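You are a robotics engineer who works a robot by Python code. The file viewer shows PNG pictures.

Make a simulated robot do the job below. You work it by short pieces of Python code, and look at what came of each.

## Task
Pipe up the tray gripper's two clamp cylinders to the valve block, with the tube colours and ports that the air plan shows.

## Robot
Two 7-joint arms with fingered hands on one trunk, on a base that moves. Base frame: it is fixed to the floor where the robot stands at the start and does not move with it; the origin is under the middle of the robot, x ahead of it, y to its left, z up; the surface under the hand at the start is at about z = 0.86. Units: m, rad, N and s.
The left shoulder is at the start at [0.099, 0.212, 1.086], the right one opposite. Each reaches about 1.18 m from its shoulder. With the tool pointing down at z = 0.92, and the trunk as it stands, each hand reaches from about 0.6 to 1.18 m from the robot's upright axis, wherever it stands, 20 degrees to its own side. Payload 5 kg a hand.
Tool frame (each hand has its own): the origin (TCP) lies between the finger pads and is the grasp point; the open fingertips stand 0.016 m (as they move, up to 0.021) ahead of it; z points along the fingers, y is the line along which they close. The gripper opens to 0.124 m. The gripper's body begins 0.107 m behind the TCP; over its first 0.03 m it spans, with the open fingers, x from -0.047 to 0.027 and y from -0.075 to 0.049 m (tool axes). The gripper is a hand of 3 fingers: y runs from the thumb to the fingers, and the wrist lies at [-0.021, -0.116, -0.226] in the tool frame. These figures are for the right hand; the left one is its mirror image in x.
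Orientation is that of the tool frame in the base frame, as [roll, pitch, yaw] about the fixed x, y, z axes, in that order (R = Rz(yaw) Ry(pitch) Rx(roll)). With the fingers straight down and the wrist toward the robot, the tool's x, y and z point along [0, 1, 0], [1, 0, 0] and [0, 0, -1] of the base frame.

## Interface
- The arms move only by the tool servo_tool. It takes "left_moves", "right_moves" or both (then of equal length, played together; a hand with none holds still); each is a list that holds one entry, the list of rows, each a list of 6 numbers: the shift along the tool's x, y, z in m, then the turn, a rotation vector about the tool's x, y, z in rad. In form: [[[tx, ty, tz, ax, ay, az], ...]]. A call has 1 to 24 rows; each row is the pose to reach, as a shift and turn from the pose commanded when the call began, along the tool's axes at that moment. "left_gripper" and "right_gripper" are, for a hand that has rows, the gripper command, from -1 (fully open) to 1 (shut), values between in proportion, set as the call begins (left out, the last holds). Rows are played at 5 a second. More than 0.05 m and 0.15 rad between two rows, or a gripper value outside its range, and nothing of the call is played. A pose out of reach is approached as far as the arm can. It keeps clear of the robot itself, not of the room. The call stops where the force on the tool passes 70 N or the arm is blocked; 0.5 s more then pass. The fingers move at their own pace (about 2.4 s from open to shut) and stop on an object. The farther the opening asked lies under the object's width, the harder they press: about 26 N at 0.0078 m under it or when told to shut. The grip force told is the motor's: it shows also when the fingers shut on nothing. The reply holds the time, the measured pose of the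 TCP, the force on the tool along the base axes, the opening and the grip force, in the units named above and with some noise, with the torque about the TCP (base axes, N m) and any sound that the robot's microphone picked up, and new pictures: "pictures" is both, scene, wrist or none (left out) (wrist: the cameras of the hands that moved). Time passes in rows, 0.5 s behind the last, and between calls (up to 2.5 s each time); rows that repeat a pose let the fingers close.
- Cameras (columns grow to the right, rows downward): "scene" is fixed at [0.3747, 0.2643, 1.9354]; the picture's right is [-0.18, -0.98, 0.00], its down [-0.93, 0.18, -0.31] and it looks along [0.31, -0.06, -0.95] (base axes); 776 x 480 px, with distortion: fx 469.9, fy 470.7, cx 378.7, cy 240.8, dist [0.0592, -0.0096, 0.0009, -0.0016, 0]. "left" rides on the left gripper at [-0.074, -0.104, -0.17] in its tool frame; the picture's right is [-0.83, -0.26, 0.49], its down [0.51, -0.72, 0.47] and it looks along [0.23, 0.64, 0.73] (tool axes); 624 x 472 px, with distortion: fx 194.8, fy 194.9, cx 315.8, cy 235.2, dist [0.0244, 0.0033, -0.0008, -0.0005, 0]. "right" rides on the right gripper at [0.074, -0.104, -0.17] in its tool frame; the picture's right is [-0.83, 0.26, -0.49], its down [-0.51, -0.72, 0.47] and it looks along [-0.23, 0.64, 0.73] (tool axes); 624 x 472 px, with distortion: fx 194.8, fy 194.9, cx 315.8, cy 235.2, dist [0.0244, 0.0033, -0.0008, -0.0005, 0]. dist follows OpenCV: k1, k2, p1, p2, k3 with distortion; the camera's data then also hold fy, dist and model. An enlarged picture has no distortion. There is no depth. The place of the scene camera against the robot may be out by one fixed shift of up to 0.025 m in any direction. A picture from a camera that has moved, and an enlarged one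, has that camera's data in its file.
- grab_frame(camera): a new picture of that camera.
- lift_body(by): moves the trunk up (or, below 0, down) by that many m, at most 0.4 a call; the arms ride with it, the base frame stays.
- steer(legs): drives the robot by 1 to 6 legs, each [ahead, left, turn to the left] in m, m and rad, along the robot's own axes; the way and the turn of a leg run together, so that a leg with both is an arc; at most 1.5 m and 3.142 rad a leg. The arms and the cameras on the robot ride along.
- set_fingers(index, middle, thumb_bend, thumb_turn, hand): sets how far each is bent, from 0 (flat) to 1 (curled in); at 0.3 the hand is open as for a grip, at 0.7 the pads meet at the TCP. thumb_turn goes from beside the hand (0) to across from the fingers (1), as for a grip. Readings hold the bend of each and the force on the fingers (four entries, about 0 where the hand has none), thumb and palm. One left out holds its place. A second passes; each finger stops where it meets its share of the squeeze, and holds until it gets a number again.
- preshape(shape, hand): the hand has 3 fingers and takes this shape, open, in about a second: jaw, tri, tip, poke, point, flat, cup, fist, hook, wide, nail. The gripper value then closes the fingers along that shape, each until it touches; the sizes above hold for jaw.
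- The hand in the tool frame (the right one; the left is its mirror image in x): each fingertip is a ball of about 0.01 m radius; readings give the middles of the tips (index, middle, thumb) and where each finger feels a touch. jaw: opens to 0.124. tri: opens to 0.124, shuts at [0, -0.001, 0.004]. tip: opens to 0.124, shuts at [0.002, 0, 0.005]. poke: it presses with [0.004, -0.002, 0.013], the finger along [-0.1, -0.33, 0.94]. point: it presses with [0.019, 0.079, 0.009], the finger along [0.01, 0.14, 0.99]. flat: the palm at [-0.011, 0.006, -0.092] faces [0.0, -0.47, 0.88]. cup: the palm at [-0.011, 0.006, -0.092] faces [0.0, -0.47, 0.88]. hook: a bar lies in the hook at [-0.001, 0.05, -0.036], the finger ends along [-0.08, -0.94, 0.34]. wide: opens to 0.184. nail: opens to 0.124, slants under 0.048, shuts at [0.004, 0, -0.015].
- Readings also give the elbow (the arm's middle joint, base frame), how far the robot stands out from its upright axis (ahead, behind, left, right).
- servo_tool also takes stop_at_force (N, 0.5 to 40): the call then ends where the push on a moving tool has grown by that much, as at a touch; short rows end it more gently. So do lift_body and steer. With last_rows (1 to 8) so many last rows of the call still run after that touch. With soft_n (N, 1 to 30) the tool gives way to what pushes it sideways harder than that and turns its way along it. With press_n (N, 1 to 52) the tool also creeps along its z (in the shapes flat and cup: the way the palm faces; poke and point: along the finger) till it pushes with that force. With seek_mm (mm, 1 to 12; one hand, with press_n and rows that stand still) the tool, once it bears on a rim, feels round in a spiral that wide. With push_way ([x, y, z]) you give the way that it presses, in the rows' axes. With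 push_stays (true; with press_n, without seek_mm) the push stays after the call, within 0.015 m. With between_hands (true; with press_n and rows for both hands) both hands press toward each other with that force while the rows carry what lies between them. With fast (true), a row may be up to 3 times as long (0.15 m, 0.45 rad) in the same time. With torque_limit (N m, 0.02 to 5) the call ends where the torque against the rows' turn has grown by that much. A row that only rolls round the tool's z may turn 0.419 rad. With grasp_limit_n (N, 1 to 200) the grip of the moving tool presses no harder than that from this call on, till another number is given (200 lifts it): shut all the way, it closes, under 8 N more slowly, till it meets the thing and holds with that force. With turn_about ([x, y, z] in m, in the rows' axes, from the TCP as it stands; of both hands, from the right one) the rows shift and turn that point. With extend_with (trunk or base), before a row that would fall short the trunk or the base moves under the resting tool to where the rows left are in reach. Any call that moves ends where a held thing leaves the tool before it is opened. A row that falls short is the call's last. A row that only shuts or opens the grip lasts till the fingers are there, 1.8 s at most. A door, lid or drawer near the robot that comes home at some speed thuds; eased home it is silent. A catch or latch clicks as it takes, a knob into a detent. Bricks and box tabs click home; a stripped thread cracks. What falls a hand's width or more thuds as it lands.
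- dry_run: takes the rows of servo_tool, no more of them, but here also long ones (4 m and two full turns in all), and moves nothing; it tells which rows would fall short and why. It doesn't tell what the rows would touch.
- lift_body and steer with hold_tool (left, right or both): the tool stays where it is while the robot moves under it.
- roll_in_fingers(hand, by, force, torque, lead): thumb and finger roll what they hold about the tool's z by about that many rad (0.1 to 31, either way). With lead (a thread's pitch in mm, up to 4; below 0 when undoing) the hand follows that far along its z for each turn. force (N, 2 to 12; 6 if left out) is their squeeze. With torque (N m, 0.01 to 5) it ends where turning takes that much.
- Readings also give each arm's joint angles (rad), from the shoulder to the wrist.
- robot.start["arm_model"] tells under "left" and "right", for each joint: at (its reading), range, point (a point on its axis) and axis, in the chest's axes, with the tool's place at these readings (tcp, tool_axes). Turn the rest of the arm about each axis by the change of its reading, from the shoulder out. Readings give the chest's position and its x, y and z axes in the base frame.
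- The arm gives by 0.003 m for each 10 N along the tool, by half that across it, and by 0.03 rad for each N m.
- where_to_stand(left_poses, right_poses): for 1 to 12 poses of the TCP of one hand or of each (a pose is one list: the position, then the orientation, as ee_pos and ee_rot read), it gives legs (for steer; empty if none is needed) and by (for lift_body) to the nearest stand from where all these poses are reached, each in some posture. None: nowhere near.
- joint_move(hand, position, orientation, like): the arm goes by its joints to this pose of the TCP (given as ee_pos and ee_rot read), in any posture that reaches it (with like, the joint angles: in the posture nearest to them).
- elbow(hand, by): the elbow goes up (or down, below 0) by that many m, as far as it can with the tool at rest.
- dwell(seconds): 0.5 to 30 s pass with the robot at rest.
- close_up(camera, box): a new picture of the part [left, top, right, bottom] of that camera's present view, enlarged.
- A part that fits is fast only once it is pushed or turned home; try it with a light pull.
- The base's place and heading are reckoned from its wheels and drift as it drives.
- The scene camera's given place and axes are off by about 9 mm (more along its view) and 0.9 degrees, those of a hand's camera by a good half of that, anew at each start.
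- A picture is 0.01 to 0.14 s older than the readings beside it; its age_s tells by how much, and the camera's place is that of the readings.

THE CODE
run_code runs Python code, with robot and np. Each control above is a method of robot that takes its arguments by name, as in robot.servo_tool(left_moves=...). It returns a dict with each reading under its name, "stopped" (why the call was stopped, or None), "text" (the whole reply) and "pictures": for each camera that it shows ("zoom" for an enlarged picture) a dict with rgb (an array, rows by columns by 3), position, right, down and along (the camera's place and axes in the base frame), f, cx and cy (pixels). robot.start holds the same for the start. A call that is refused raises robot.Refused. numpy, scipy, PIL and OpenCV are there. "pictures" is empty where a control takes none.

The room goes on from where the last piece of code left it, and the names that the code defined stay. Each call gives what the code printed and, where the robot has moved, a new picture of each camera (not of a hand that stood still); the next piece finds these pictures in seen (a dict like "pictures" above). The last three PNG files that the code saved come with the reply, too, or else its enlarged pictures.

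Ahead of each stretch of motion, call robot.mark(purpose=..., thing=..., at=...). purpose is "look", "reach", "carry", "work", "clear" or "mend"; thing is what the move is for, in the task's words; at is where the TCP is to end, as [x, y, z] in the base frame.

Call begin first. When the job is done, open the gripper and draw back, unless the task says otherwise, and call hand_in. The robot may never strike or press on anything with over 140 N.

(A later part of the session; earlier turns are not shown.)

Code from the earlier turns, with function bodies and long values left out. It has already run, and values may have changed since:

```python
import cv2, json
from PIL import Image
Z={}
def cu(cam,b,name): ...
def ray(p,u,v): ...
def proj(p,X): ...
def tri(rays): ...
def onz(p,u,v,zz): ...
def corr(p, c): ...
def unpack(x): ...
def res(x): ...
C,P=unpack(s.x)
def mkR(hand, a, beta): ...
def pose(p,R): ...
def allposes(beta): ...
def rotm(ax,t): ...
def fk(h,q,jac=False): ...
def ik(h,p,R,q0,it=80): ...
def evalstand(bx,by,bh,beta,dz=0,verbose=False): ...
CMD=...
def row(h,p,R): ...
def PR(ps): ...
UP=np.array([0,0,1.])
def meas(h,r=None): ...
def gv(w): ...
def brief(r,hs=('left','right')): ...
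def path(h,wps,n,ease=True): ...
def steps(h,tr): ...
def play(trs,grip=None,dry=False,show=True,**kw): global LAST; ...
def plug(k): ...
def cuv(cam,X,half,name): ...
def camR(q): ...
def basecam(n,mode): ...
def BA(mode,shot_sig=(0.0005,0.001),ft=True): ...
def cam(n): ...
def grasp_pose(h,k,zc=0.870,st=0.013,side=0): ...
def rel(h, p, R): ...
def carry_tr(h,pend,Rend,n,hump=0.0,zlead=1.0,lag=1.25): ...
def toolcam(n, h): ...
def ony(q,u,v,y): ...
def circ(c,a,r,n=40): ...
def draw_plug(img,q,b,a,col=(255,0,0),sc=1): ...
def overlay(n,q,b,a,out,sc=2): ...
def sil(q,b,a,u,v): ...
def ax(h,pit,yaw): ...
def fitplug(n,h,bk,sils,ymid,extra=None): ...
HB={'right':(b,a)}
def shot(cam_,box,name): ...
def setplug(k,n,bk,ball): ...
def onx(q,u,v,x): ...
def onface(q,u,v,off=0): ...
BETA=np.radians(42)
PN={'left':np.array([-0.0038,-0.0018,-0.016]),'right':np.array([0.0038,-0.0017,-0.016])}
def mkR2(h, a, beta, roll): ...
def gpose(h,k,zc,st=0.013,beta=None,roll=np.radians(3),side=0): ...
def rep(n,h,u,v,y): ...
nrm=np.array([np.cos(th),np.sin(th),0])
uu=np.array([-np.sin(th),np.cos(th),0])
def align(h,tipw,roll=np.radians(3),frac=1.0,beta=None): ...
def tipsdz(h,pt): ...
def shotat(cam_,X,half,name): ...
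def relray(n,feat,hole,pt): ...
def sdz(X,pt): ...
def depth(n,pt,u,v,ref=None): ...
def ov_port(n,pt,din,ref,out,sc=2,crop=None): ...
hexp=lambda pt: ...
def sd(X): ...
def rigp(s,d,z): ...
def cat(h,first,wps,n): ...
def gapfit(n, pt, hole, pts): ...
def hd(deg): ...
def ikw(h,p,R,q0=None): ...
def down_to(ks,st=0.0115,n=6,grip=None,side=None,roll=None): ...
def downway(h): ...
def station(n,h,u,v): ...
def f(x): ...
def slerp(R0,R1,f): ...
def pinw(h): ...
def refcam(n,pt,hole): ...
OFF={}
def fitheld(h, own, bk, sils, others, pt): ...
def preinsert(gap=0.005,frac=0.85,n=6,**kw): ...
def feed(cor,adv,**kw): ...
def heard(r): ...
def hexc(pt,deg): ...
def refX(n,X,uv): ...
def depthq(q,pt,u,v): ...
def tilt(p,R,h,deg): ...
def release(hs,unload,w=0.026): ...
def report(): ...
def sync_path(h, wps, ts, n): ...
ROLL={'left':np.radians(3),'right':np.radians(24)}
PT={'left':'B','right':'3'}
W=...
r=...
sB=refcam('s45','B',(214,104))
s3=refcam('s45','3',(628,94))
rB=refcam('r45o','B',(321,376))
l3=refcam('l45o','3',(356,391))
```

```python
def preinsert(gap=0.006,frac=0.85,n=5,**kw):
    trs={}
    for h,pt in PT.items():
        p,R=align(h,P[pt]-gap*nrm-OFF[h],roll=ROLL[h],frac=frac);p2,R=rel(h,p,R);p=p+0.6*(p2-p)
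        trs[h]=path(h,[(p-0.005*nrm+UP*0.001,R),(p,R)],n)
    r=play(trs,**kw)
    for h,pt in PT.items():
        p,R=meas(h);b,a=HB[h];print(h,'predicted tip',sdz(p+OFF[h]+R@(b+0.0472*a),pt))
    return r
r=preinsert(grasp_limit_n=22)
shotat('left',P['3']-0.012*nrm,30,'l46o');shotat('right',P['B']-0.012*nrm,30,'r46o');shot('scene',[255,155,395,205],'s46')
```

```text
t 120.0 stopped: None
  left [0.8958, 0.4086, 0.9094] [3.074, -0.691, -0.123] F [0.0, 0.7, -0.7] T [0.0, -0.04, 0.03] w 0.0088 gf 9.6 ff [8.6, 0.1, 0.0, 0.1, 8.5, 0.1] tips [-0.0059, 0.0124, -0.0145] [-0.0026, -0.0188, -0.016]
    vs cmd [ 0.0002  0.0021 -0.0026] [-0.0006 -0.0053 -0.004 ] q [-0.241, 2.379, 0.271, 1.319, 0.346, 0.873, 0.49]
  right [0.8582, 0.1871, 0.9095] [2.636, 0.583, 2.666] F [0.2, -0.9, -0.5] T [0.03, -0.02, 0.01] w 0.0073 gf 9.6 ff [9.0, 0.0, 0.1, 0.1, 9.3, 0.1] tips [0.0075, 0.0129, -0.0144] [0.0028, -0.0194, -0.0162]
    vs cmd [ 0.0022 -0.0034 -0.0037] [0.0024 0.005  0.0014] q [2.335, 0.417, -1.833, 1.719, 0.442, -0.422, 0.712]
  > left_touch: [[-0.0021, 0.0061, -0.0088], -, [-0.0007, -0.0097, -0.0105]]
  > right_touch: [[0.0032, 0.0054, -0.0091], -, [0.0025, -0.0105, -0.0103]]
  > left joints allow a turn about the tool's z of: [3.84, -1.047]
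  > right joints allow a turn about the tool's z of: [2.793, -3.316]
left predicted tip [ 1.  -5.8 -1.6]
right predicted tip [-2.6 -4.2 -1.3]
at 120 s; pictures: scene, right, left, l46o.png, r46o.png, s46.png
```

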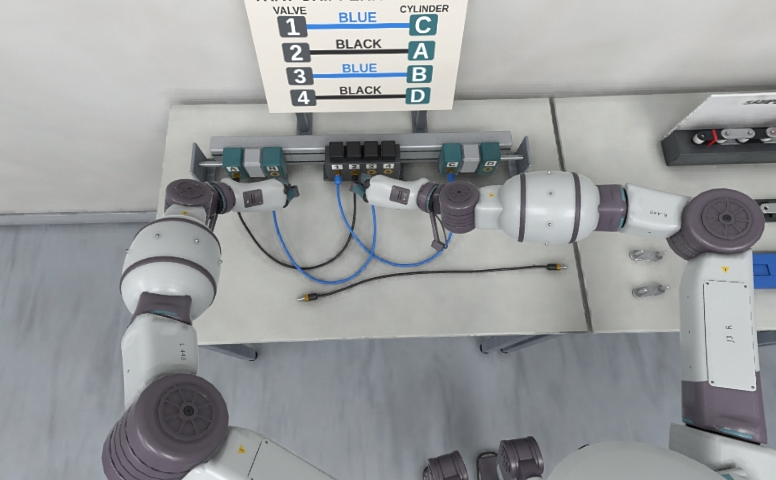

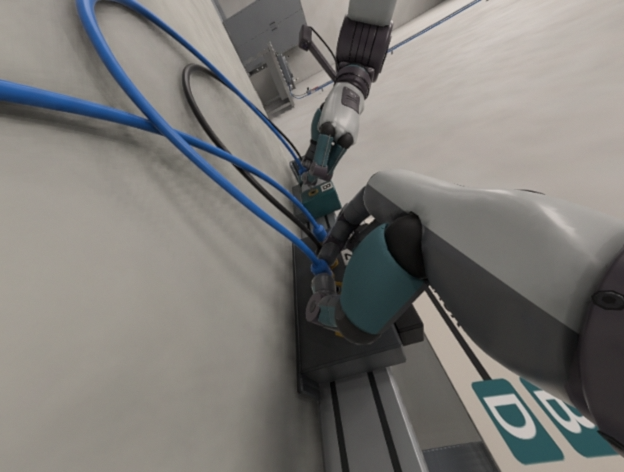

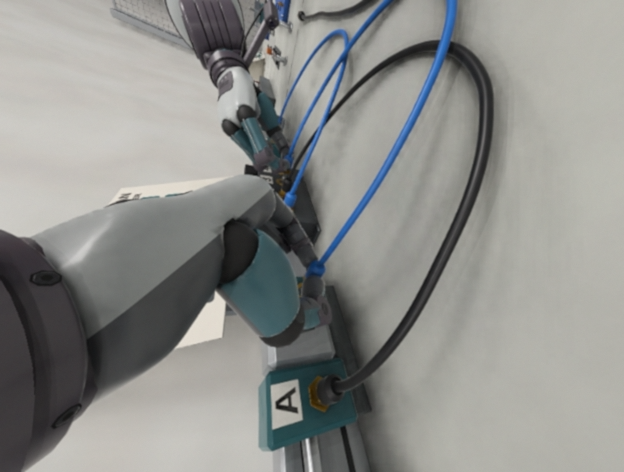

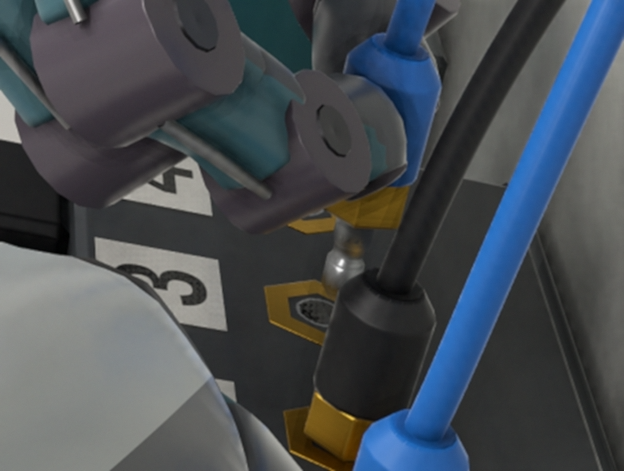

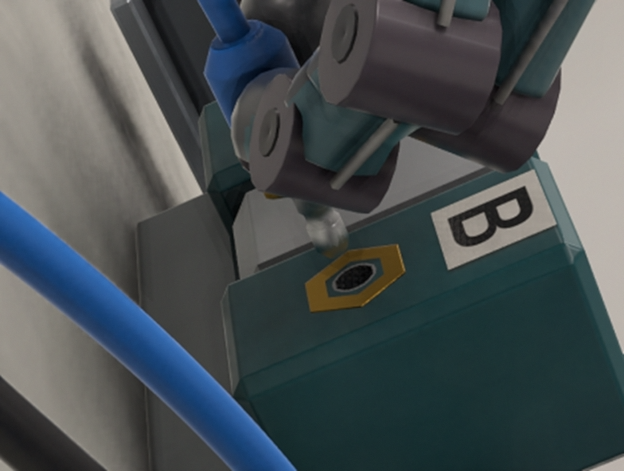

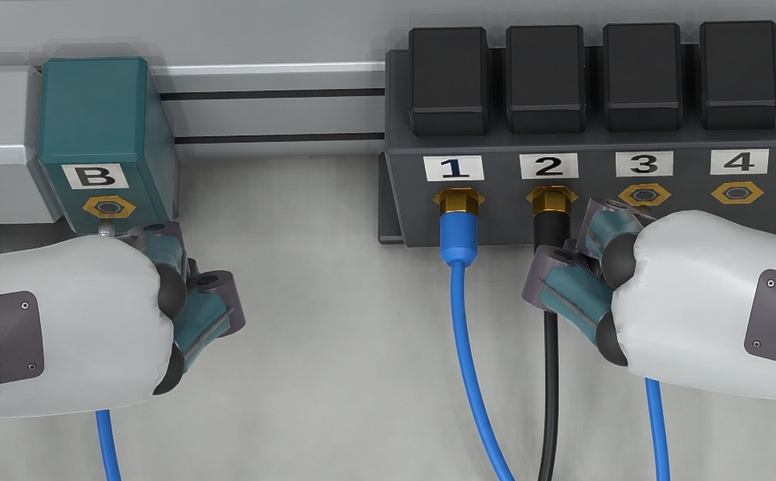

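```python
rB=refcam('r46o','B',(354,277));sB=refcam('s46','B',(110,207));l3=refcam('l46o','3',(317,312));s3=refcam('s46','3',(643,195))
X,e=tri([ray(rB,327,236),ray(sB,107,230)]);print('left ball',sdz(X,'B'),np.round(e,4))
X,e=tri([ray(l3,343,272),ray(s3,647,216)]);print('right ball',sdz(X,'3'),np.round(e,4))
o,d=ray(l3,343,272)
for s_ in(-0.003,-0.002,-0.001,0):
    t=((P['3']+s_*uu-o)@uu)/(d@uu);print('right ball',sdz(o+t*d,'3'))
Image.fromarray(cv2.resize(np.ascontiguousarray(Z['s46']['rgb'][170:250,590:700]),None,fx=6,fy=6,interpolation=cv2.INTER_CUBIC)).save('o1.png')
```

```text
r46o shift [-0.9 -7.4]
  s46 shift [-1.2  0.4]
  l46o shift [ 6.3 -2.3]
  s46 shift [1.2 0.2]
left ball [ 1.1 -9.9 -1.6] [0.0002 0.0002]
right ball [-1.4 -8.3 -3.3] [0.0001 0.0001]
right ball [-3.  -7.3 -3.6]
right ball [-2.  -7.8 -3.3]
right ball [-1.  -8.4 -3.1]
right ball [ 0.  -8.9 -2.9]
at 120 s; pictures: o1.png
```

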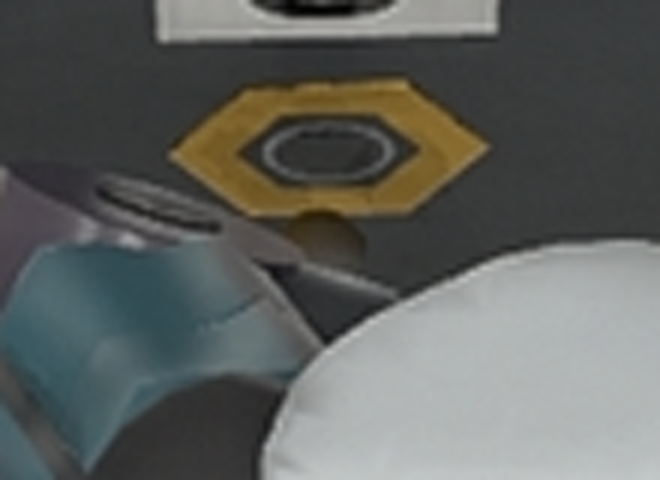

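```python
robot.mark(purpose='work',thing='second blue tube plugs into ports B and 3',at=list(map(float,CMD['right'][0]+0.022*nrm)))
r=feed({'left':-0.0011*uu+0.0013*UP,'right':0.0002*uu+0.0024*UP},{'left':0.0135,'right':0.0125})
shotat('left',P['3']-0.012*nrm,30,'l47o');shotat('right',P['B']-0.012*nrm,30,'r47o')
```

```text
t 121.6 stopped: None
  left [0.9072, 0.4051, 0.9096] [3.073, -0.687, -0.122] F [-3.0, 1.4, -0.5] T [-0.02, -0.01, 0.0] w 0.0086 gf 21.6 ff [14.9, 0.1, 0.0, 0.0, 16.3, 0.1] tips [-0.0059, 0.0124, -0.0145] [-0.0025, -0.0182, -0.0156]
    vs cmd [-0.0015  0.0019 -0.0037] [-0.0009 -0.0013 -0.0037] q [-0.264, 2.389, 0.3, 1.286, 0.333, 0.881, 0.515]
  right [0.8697, 0.1867, 0.9126] [2.636, 0.583, 2.665] F [-3.4, -1.1, -1.2] T [-0.02, 0.02, -0.04] w 0.0069 gf 22.0 ff [15.0, 0.1, 0.0, 0.0, 16.7, 0.1] tips [0.0055, 0.0123, -0.0136] [0.0041, -0.0187, -0.0162]
    vs cmd [ 0.0013 -0.0019 -0.003 ] [0.0024 0.005  0.0004] q [2.353, 0.408, -1.843, 1.691, 0.468, -0.398, 0.702]
  > left_touch: [[-0.0018, 0.0061, -0.0084], -, [-0.0006, -0.011, -0.0069]]
  > right_touch: [[0.0029, 0.0053, -0.0088], -, [0.0011, -0.0117, -0.0074]]
  > left joints allow a turn about the tool's z of: [3.84, -1.047]
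  > right joints allow a turn about the tool's z of: [2.793, -5.236]
left F s,d,z [ 0.9 -3.2 -0.5] tips [array([-15.6, -28.3,   2.5]), array([ 15.1, -26.4,   3.9])] [14.9, 0.1, 0.0, 0.0, 16.3, 0.1]
right F s,d,z [-1.7 -3.2 -1.2] tips [array([ 13.1, -27.6,   9.3]), array([-16.4, -28.4,  -0.5])] [15.0, 0.1, 0.0, 0.0, 16.7, 0.1]
at 122 s; pictures: scene, right, left, l47o.png, r47o.png
```

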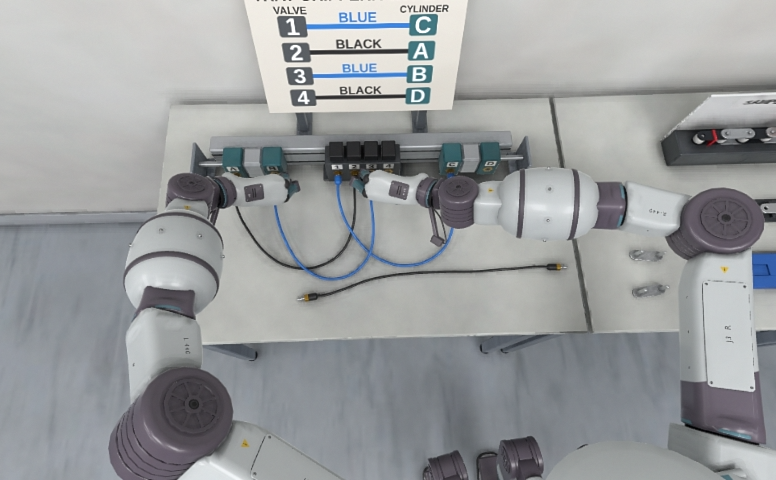

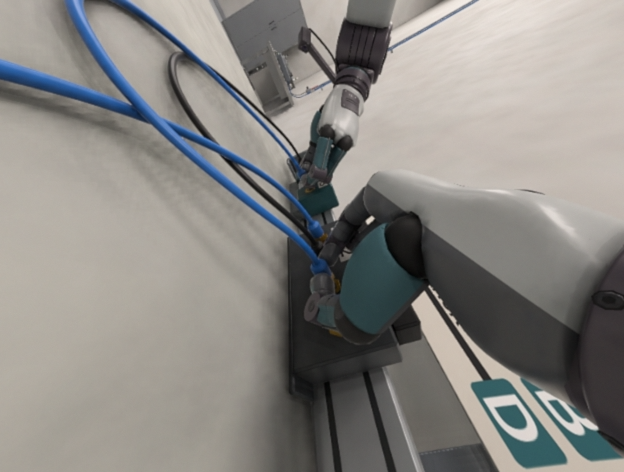

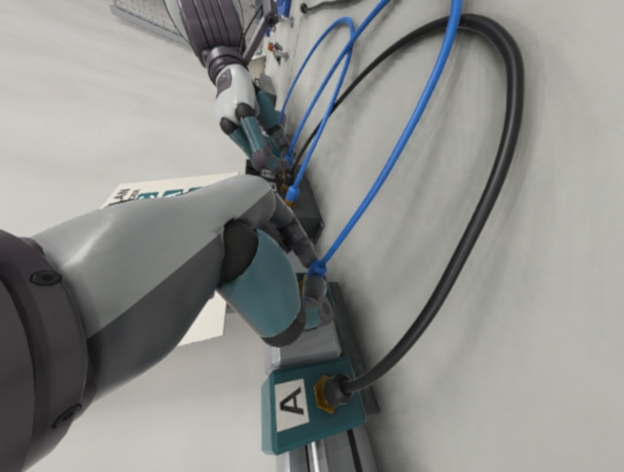

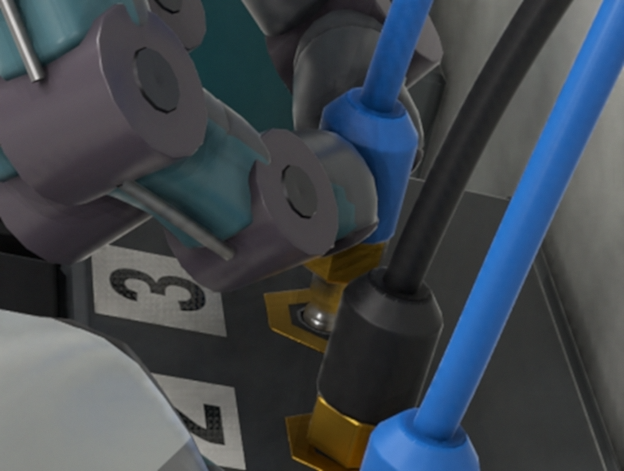

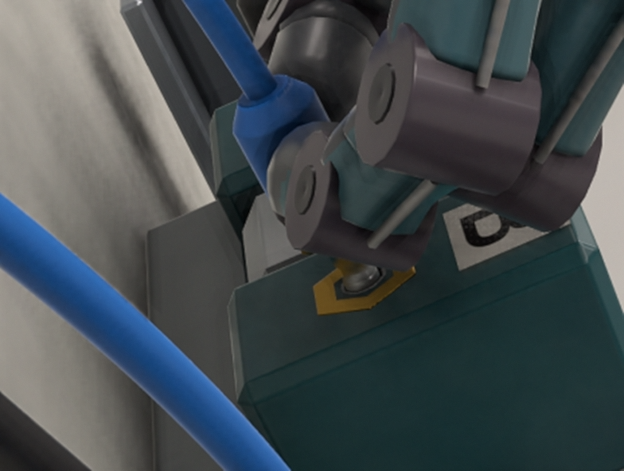

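```python
def press_home(h,tot=0.021,lat=np.zeros(3)):
    tr=[(CMD[h][0]+nrm*tot*f+lat*min(1,2*f),CMD[h][1]) for f in(0.2,0.4,0.58,0.74,0.88,1,1,1)]
    r=play({h:tr},stop_at_force=18,show=False);print(h,heard(r));report();return r
r=press_home('left',0.0205)
r=press_home('right',0.022,lat=-0.0004*uu-0.0004*UP)
shotat('left',P['3']-0.012*nrm,30,'l48o');shotat('right',P['B']-0.012*nrm,30,'r48o')
```

```text
left ['heard: snap']
left F s,d,z [  3.2 -14.8   3.2] tips [array([-15.5, -14.7,   6. ]), array([ 14.3, -13.8,   6.5])] [20.8, 0.0, 0.0, 0.0, 24.4, 0.1]
right F s,d,z [-3.3 -0.2 -1.9] tips [array([ 11.6, -31.3,   7.4]), array([-16.6, -31.1,  -1.3])] [16.3, 0.1, 0.1, 0.0, 20.7, 0.0]
right ['heard: snap', "stopped in row 8 (right hand): the force on the tool changed by as much as was asked; the commanded pose now lies on the row's line, as far along as the tool got"]
left F s,d,z [  3.3 -11.3   0. ] tips [array([-15.4, -15. ,   6.1]), array([ 14.3, -14. ,   6.6])] [18.9, 0.1, 0.0, 0.0, 21.1, 0.0]
right F s,d,z [ -5.5 -18.   -5.4] tips [array([ 11. , -16.3,   8.1]), array([-16.8, -16.4,  -0.9])] [20.1, 0.1, 0.0, 0.0, 21.4, 0.0]
at 125 s; pictures: scene, right, left, l48o.png, r48o.png
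```

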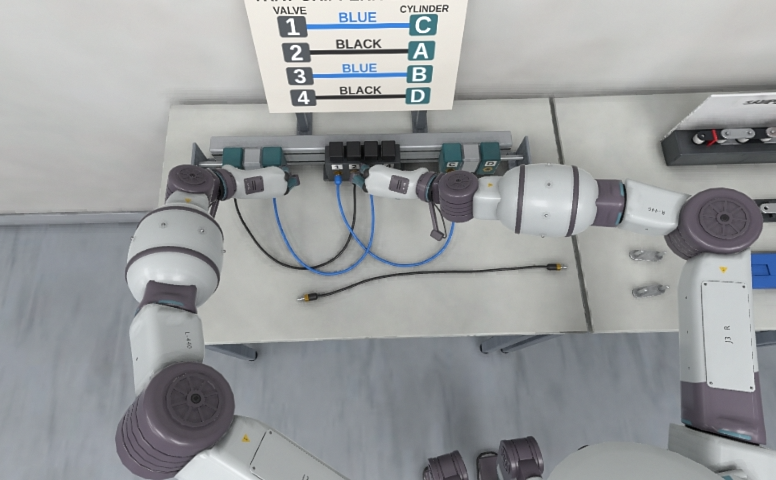

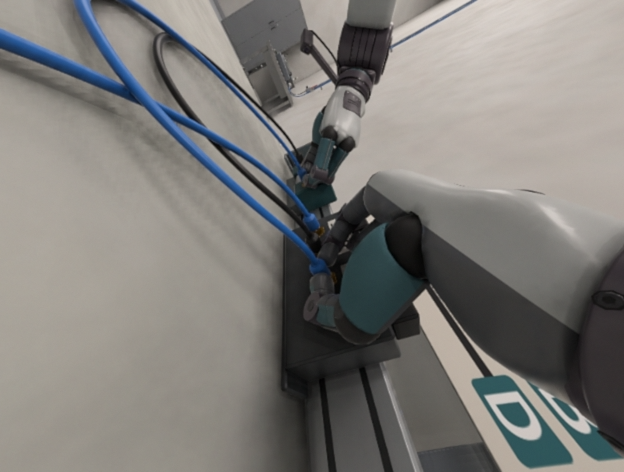

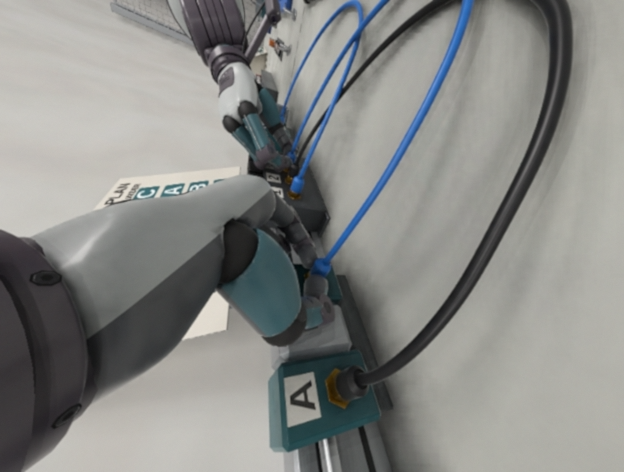

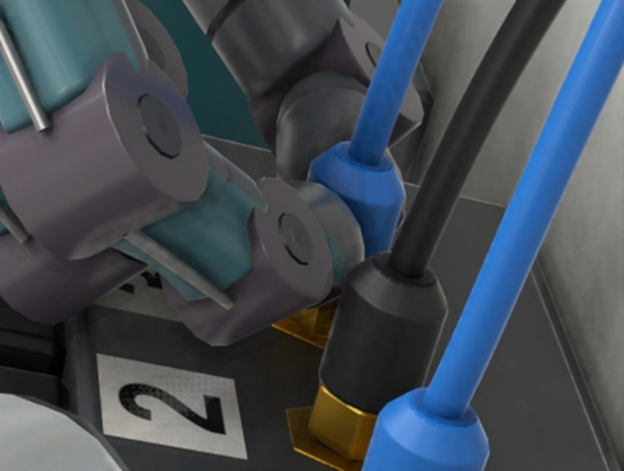

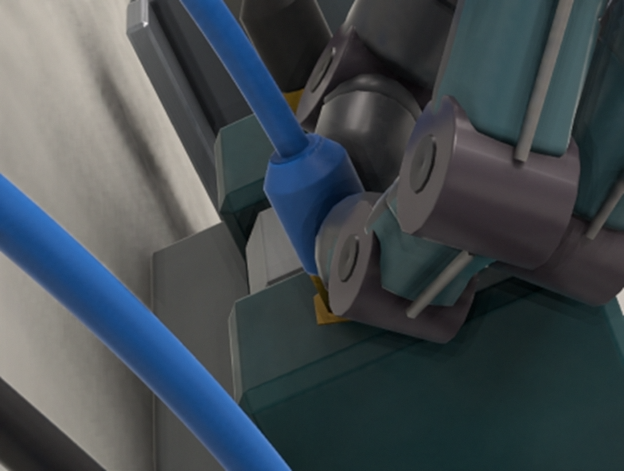

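```python
dd={'left':-0.0145*nrm+0.0005*uu,'right':-0.008*nrm-0.0006*uu-0.0006*UP}
trs={h:[(CMD[h][0]+dd[h]*f,CMD[h][1]) for f in(0.35,0.7,0.9,1,1,1)] for h in dd}
r=play(trs,show=False);print(heard(r));report()
shotat('left',P['3']-0.012*nrm,30,'l49o');shot('scene',[275,255,375,317],'s49L');shot('scene',[490,240,590,302],'s49R')
```

```text
[]
left F s,d,z [2.2 9.3 4.3] tips [array([-13.8, -20.6,   3.8]), array([ 17.6, -17.6,   7.4])] [14.7, 0.0, 0.0, 0.1, 16.8, 0.1]
right F s,d,z [1.3 4.8 2.1] tips [array([ 13.2, -19.3,   8.3]), array([-15.5, -18.3,  -1.5])] [20.6, 0.0, 0.1, 0.0, 18.9, 0.0]
at 127 s; pictures: scene, left, l49o.png, s49L.png, s49R.png
```

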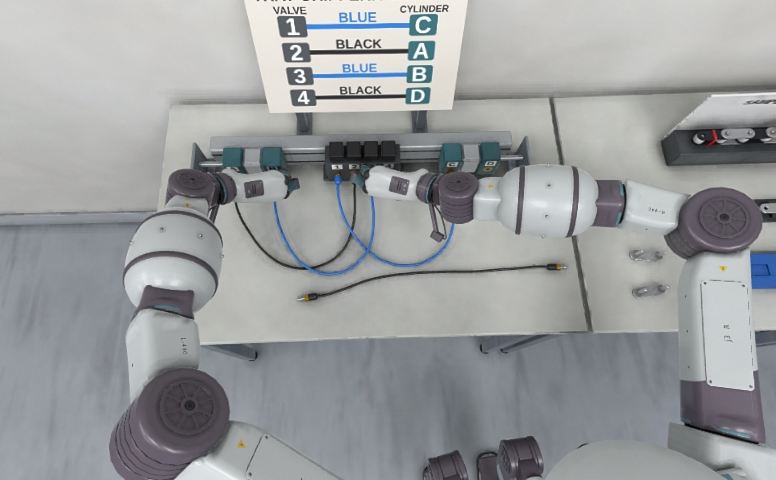

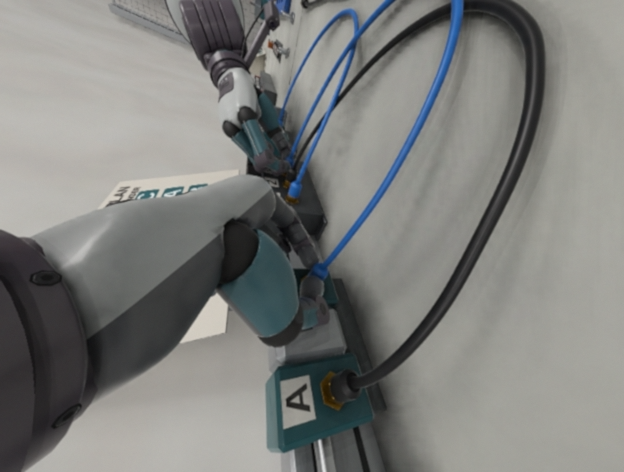

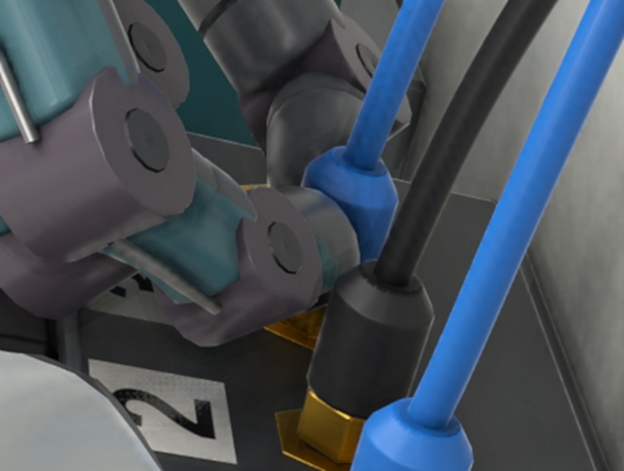

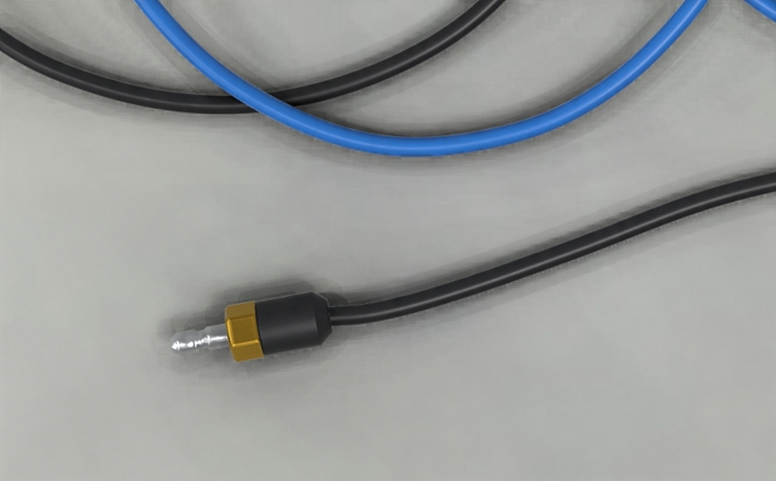

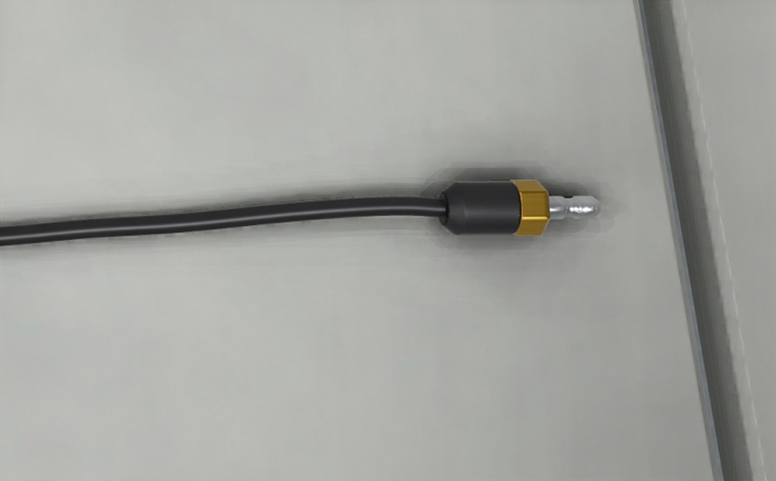

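```python
setplug('T3L','s49L',(330,315),(182,342));setplug('T3R','s49R',(443,208),(589,207))
robot.mark(purpose='clear',thing='second blue tube plugs in B and 3',at=list(map(float,CMD['right'][0]-0.02*nrm+0.04*UP)))
r=release(('left','right'),{'left':0.004,'right':0.002})
if not r['stopped']:
    trs={}
    R1=mkR2('left',nrm,np.radians(44),np.radians(24));upr=np.cross(R1[:,1],nrm);upr*=np.sign(upr[2]);print(upr)
    p1=P['1']-0.021*nrm+0.03*upr-R1@PN['left']
    n=17
    trl=path('left',[((CMD['left'][0]+p1)/2+0.012*UP-0.008*nrm,slerp(CMD['left'][1],R1,0.5)),(p1,R1)],13)
    trs['left']=[CMD['left']]*0+path('left',[((CMD['left'][0]+p1)/2+0.012*UP-0.008*nrm,slerp(CMD['left'][1],R1,0.5)),(p1,R1)],n)
    p,R=gpose('right','T3R',0.905,st=0.011,roll=np.radians(2.5))
    trs['right']=path('right',[((CMD['right'][0]+p)/2+UP*0.03,slerp(CMD['right'][1],R,0.5)),(p,R)],n)
    play(trs,dry=True)
    robot.mark(purpose='reach',thing='blue plug in valve port 1, to check it',at=list(map(float,p1-0.03*upr)))
    r=play(trs)
    shotat('left',P['1']-0.015*nrm,50,'l50');shot('scene',[345,160,393,190],'s50a')
```

```text
T3L s49L [0.6225 0.3561 0.8685] 0.044 89.4
T3R s49R [ 0.5864 -0.1815  0.8685] 0.0443 -100.7
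release []
[0.0678 0.4011 0.9135]
{'left': array([0.01 , 0.029]), 'right': array([0.036, 0.122])}
every row is in reach
left fingertips at the last pose, as now bent (base frame): [[0.872, 0.253, 0.949], [0.861, 0.298, 0.977], [0.879, 0.297, 0.932]]
right fingertips at the last pose, as now bent (base frame): [[0.612, -0.197, 0.904], [0.586, -0.177, 0.947], [0.565, -0.189, 0.905]]
t 132.3 stopped: None
  left [0.8882, 0.2693, 0.9328] [2.588, -0.687, 0.209] F [-0.6, 0.5, 0.2] T [-0.01, 0.03, -0.01] w 0.0262 gf 0.0 ff [0.0, 0.1, 0.1, 0.0, 0.0, 0.0] tips [-0.0042, 0.0233, -0.014] [-0.0026, -0.0242, -0.0156]
    vs cmd [-0.003   0.0029 -0.0024] [0.0004 0.0006 0.0025] q [-0.37, 2.262, 0.595, 1.489, 0.494, 0.752, 0.49]
  right [0.5851, -0.206, 0.8972] [3.089, 0.728, 1.354] F [0.2, -0.5, 0.5] T [0.03, 0.0, 0.0] w 0.0272 gf 0.1 ff [0.0, 0.0, 0.1, 0.1, 0.0, 0.0] tips [0.005, 0.0228, -0.0142] [0.0021, -0.024, -0.0161]
    vs cmd [0.0012 0.     0.0015] [0.0051 0.0035 0.0059] q [2.656, 0.611, -2.059, 2.354, 1.14, -1.967, 1.573]
  > left joints allow a turn about the tool's z of: [4.014, -0.873]
  > right joints allow a turn about the tool's z of: [1.396, -4.538]
at 132 s; pictures: scene, right, left, l50.png, s50a.png
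```

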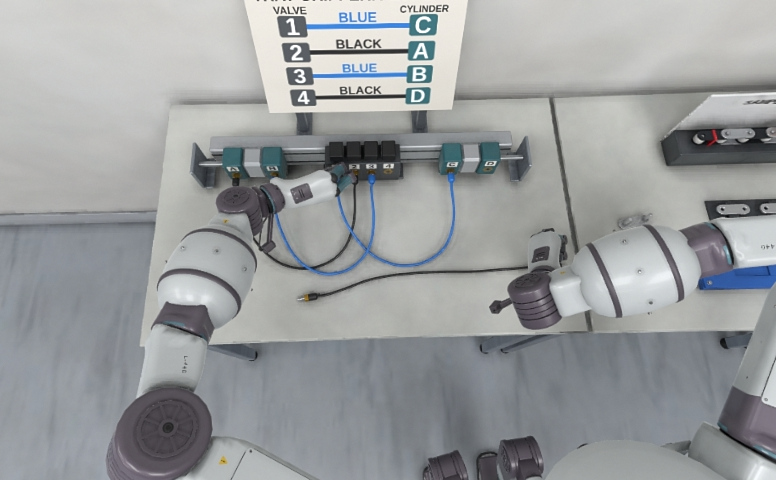

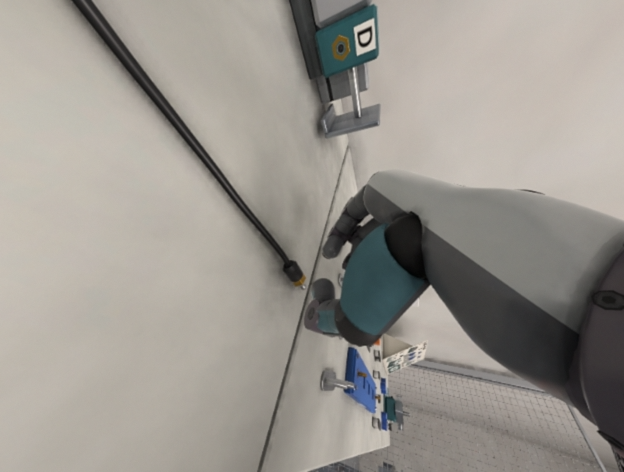

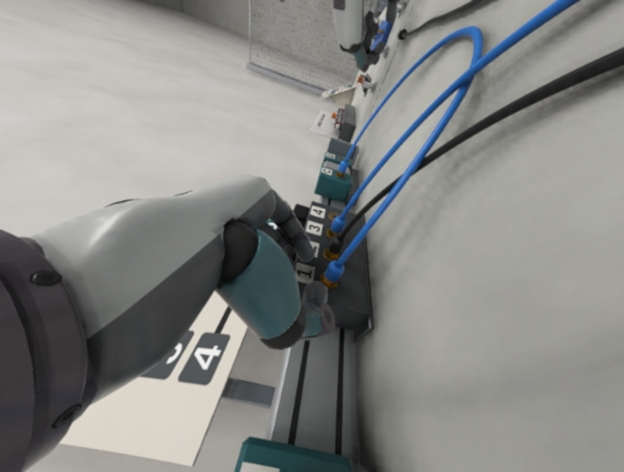

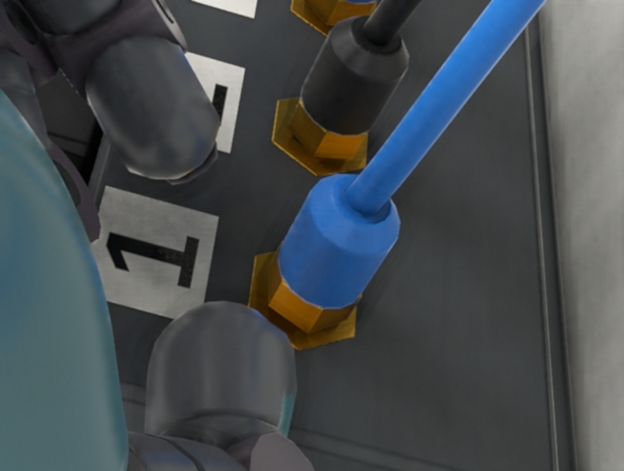

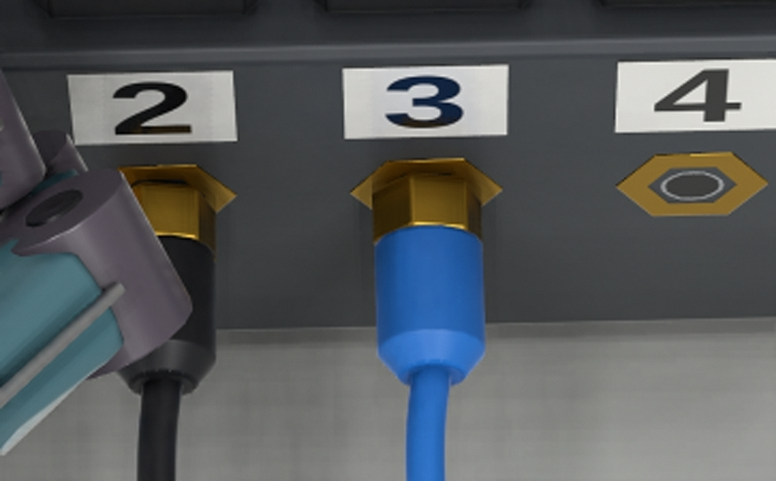

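```python
h='left';PT={'left':'1'}
p=P['1']-0.0185*nrm+0.0025*upr-R1@PN[h];p,R=rel(h,p,R1)
r=play({h:path(h,[(p,R)],5)},show=False);print(heard(r));report()
shot('left',[275,240,355,300],'l51p')
p0,R0=meas(h);m=p0+R0@PN[h];print(sdz(m,'1'))
```

```text
[]
left F s,d,z [-0.1  0.2  0.3] tips [array([-21.6, -15.5,  12.2]), array([ 22.8, -15.6,  -5. ])] [0.0, 0.1, 0.0, 0.1, 0.1, 0.1]
[  2.1 -16.7   3.6]
at 134 s; pictures: scene, left, l51p.png
```

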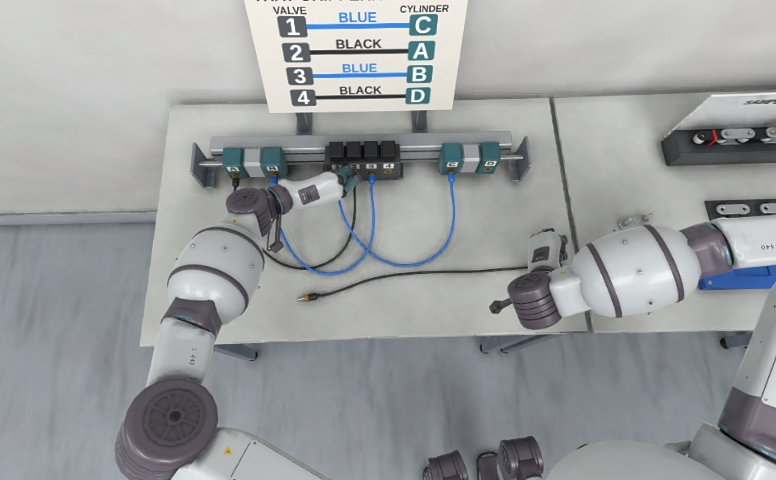

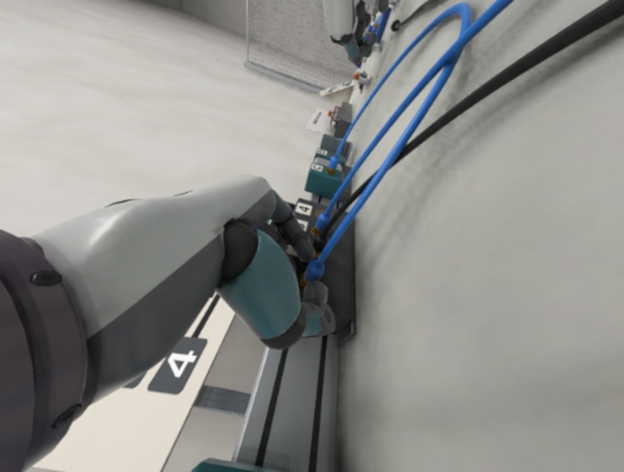

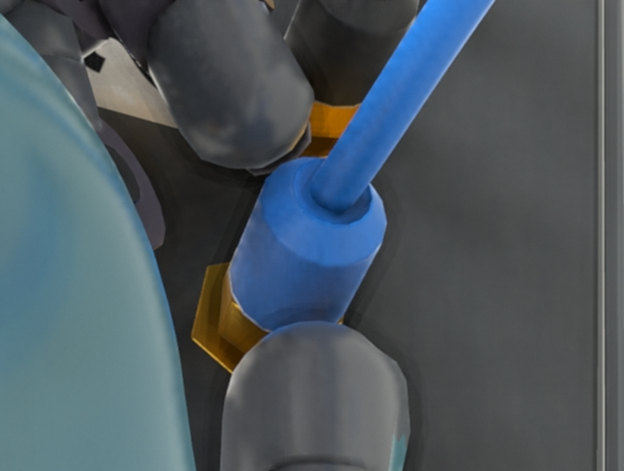

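```python
robot.mark(purpose='work',thing='blue plug in valve port 1: press and light pull',at=list(map(float,CMD[h][0])))
r=play({h:[(CMD[h][0]-0.002*nrm-0.0005*uu,CMD[h][1])]*8},grip={h:1},grasp_limit_n=26,show=False);print(heard(r));report()
r=play({h:[(CMD[h][0]+nrm*d,CMD[h][1]) for d in(0.003,0.006,0.009,0.0115,0.0135,0.0135,0.0135)]},stop_at_force=24,show=False);print(heard(r));report()
rr=robot.close_up(camera='left',box=[275,240,355,300]);print(rr['text'],[k for k in rr]);Image.fromarray(rr['pictures']['zoom']['rgb']).save('l52p.png')
```

```text
[]
left F s,d,z [-0.7 -0.3  0.8] tips [array([-14.6, -19.3,   5. ]), array([ 16.8, -19.4,  -1.8])] [24.3, 0.0, 0.0, 0.0, 21.2, 0.0]
["stopped in row 7 (left hand): the force on the tool changed by as much as was asked; the commanded pose now lies on the row's line, as far along as the tool got"]
left F s,d,z [ -1.9 -24.8   0.9] tips [array([-13.4, -18.6,   7.2]), array([ 16.8, -19.4,  -1.4])] [24.5, 0.1, 0.0, 0.0, 26.6, 0.0]
7.81 times; it has an f, cx and cy of its own ['stopped', 'text', '7.81 times; it has an f, cx and cy of its own', 'pictures']
at 138 s; pictures: scene, left, l52p.png
```

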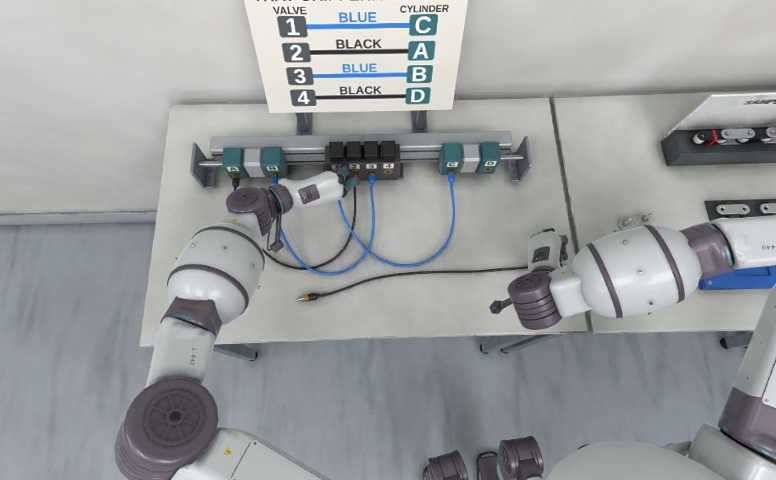

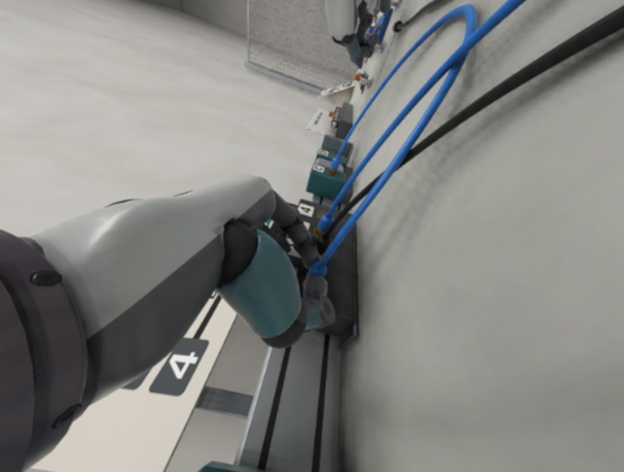

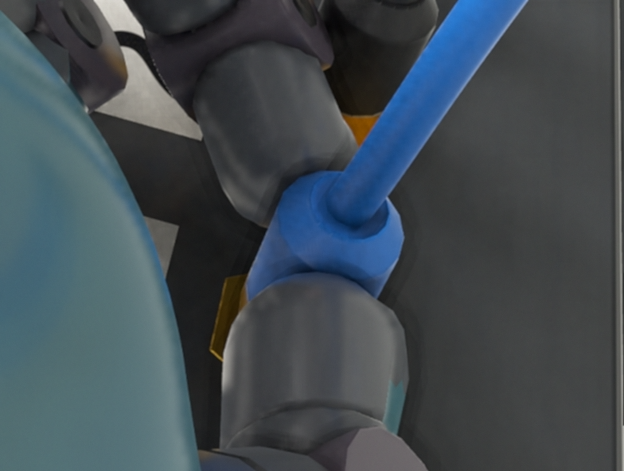

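```python
r=play({h:[(CMD[h][0]-nrm*d,CMD[h][1]) for d in(0.003,0.006,0.008,0.0095,0.0095,0.0095)]},show=False);print(heard(r));report()
shot('left',[275,240,355,300],'l53p')
```

```text
[]
left F s,d,z [-0.7  8.5  1.4] tips [array([-12.8, -21.7,   6.1]), array([ 18.1, -20.3,   0.5])] [20.1, 0.0, 0.0, 0.0, 19.2, 0.0]
at 139 s; pictures: scene, l53p.png
```

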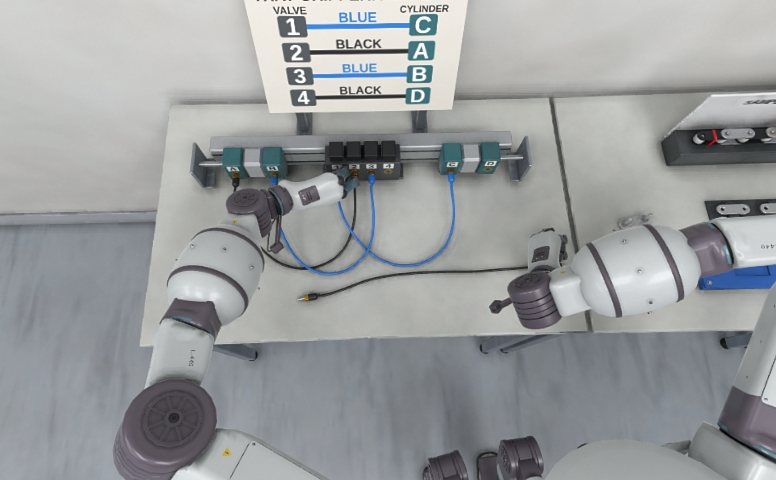

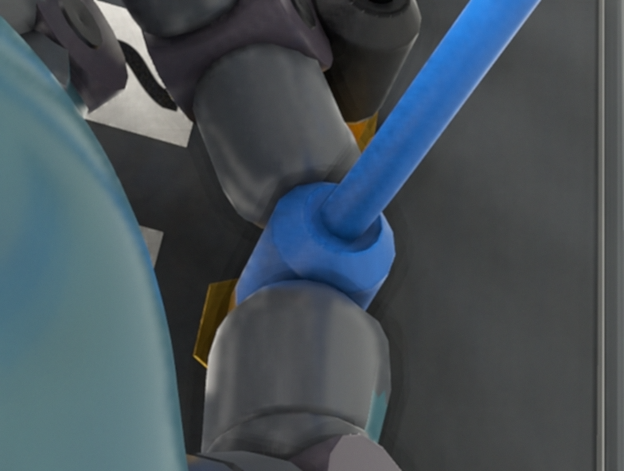

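```python
r=play({h:[(CMD[h][0]-nrm*d,CMD[h][1]) for d in(0.0025,0.004,0.004,0.004)]},show=False);print(heard(r));report()
shot('left',[275,240,355,300],'l54p')
```

```text
[]
left F s,d,z [ 0.8 15.7  2.4] tips [array([-12.7, -23.7,   4.9]), array([ 17.3, -21.1,  -0.4])] [19.9, 0.0, 0.0, 0.0, 19.8, 0.0]
at 140 s; pictures: scene, l54p.png
```

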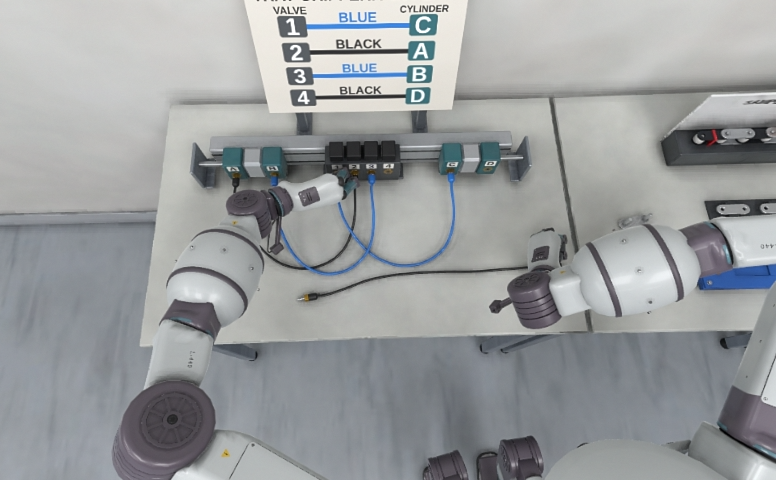

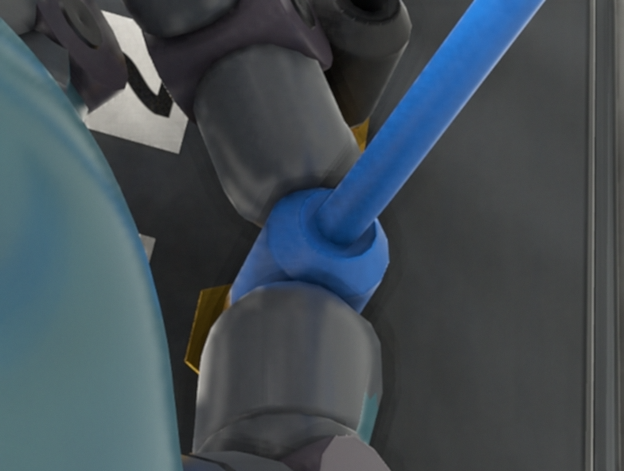

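```python
robot.mark(purpose='clear',thing='blue plug in valve port 1',at=list(map(float,CMD['left'][0]-0.02*nrm+0.04*UP)))
p,R=CMD[h];p=p+0.007*nrm
tr=[(p,R)]*3+[(p-0.003*nrm+0.006*upr,R),(p-0.011*nrm+0.02*upr,R),(p-0.022*nrm+0.03*upr+0.012*UP,R)]
r=play({h:tr},grip={h:gv(0.027)},show=False);print(heard(r))
if not r['stopped']:
    p,R=gpose(h,'T3L',0.905,st=0.011,roll=np.radians(2.5))
    tr=path(h,[((CMD[h][0]+p)/2+UP*0.03,slerp(CMD[h][1],R,0.5)),(p,R)],18)
    play({h:tr},dry=True)
    robot.mark(purpose='reach',thing='last black tube, both plugs',at=list(map(float,p-0.03*UP)))
    r=play({h:tr})
    if not r['stopped']:
        trs={}
        for h,k in(('left','T3L'),('right','T3R')):
            p,R=gpose(h,k,0.8732,st=0.0105,roll=np.radians(2.5),side=-0.001 if h=='right' else 0);p,R=rel(h,p,R);trs[h]=path(h,[(p,R)],5)
        r=play(trs)
        shot('left',[275,240,375,316],'l55p');shot('right',[260,240,360,316],'r55p');shot('scene',[322,160,370,190],'s55')
```

```text
[]
{'left': array([0.019, 0.123])}
every row is in reach
left fingertips at the last pose, as now bent (base frame): [[0.652, 0.368, 0.901], [0.622, 0.351, 0.944], [0.604, 0.369, 0.902]]
t 145.8 stopped: None
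  left [0.6273, 0.3813, 0.8925] [3.077, -0.732, 1.594] F [0.3, 0.0, -0.1] T [-0.03, -0.01, -0.01] w 0.0281 gf 0.2 ff [0.0, 0.0, 0.0, 0.0, 0.0, 0.0] tips [-0.005, 0.0236, -0.0146] [-0.0026, -0.0239, -0.0166]
    vs cmd [ 0.0023  0.0007 -0.0032] [-0.0001 -0.0044 -0.0093] q [-0.016, 2.264, 0.445, 2.398, 0.799, -1.429, 1.265]
  > left joints allow a turn about the tool's z of: [3.316, -1.047]
t 147.3 stopped: None
  left [0.6271, 0.3788, 0.8644] [3.089, -0.735, 1.597] F [0.2, 0.2, -0.6] T [-0.01, 0.04, 0.02] w 0.0281 gf 0.2 ff [0.0, 0.1, 0.0, 0.1, 0.0, 0.0] tips [-0.005, 0.0236, -0.0146] [-0.0026, -0.0239, -0.0166]
    vs cmd [ 0.0044 -0.0007 -0.0028] [ 0.0026  0.0002 -0.0076] q [-0.087, 2.286, 0.447, 2.389, 0.764, -1.442, 1.319]
  right [0.5824, -0.2045, 0.8641] [3.088, 0.731, 1.352] F [0.6, 0.1, -0.3] T [-0.02, 0.0, -0.02] w 0.0272 gf 0.1 ff [0.0, 0.1, 0.0, 0.0, 0.0, 0.0] tips [0.005, 0.0228, -0.0142] [0.0021, -0.024, -0.0161]
    vs cmd [0.0016 0.0004 0.0016] [0.004  0.0069 0.0091] q [2.597, 0.595, -2.087, 2.354, 1.091, -1.969, 1.616]
  > left joints allow a turn about the tool's z of: [3.491, -1.047]
  > right joints allow a turn about the tool's z of: [1.396, -4.538]
at 147 s; pictures: scene, right, left, l55p.png, r55p.png, s55.png
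```

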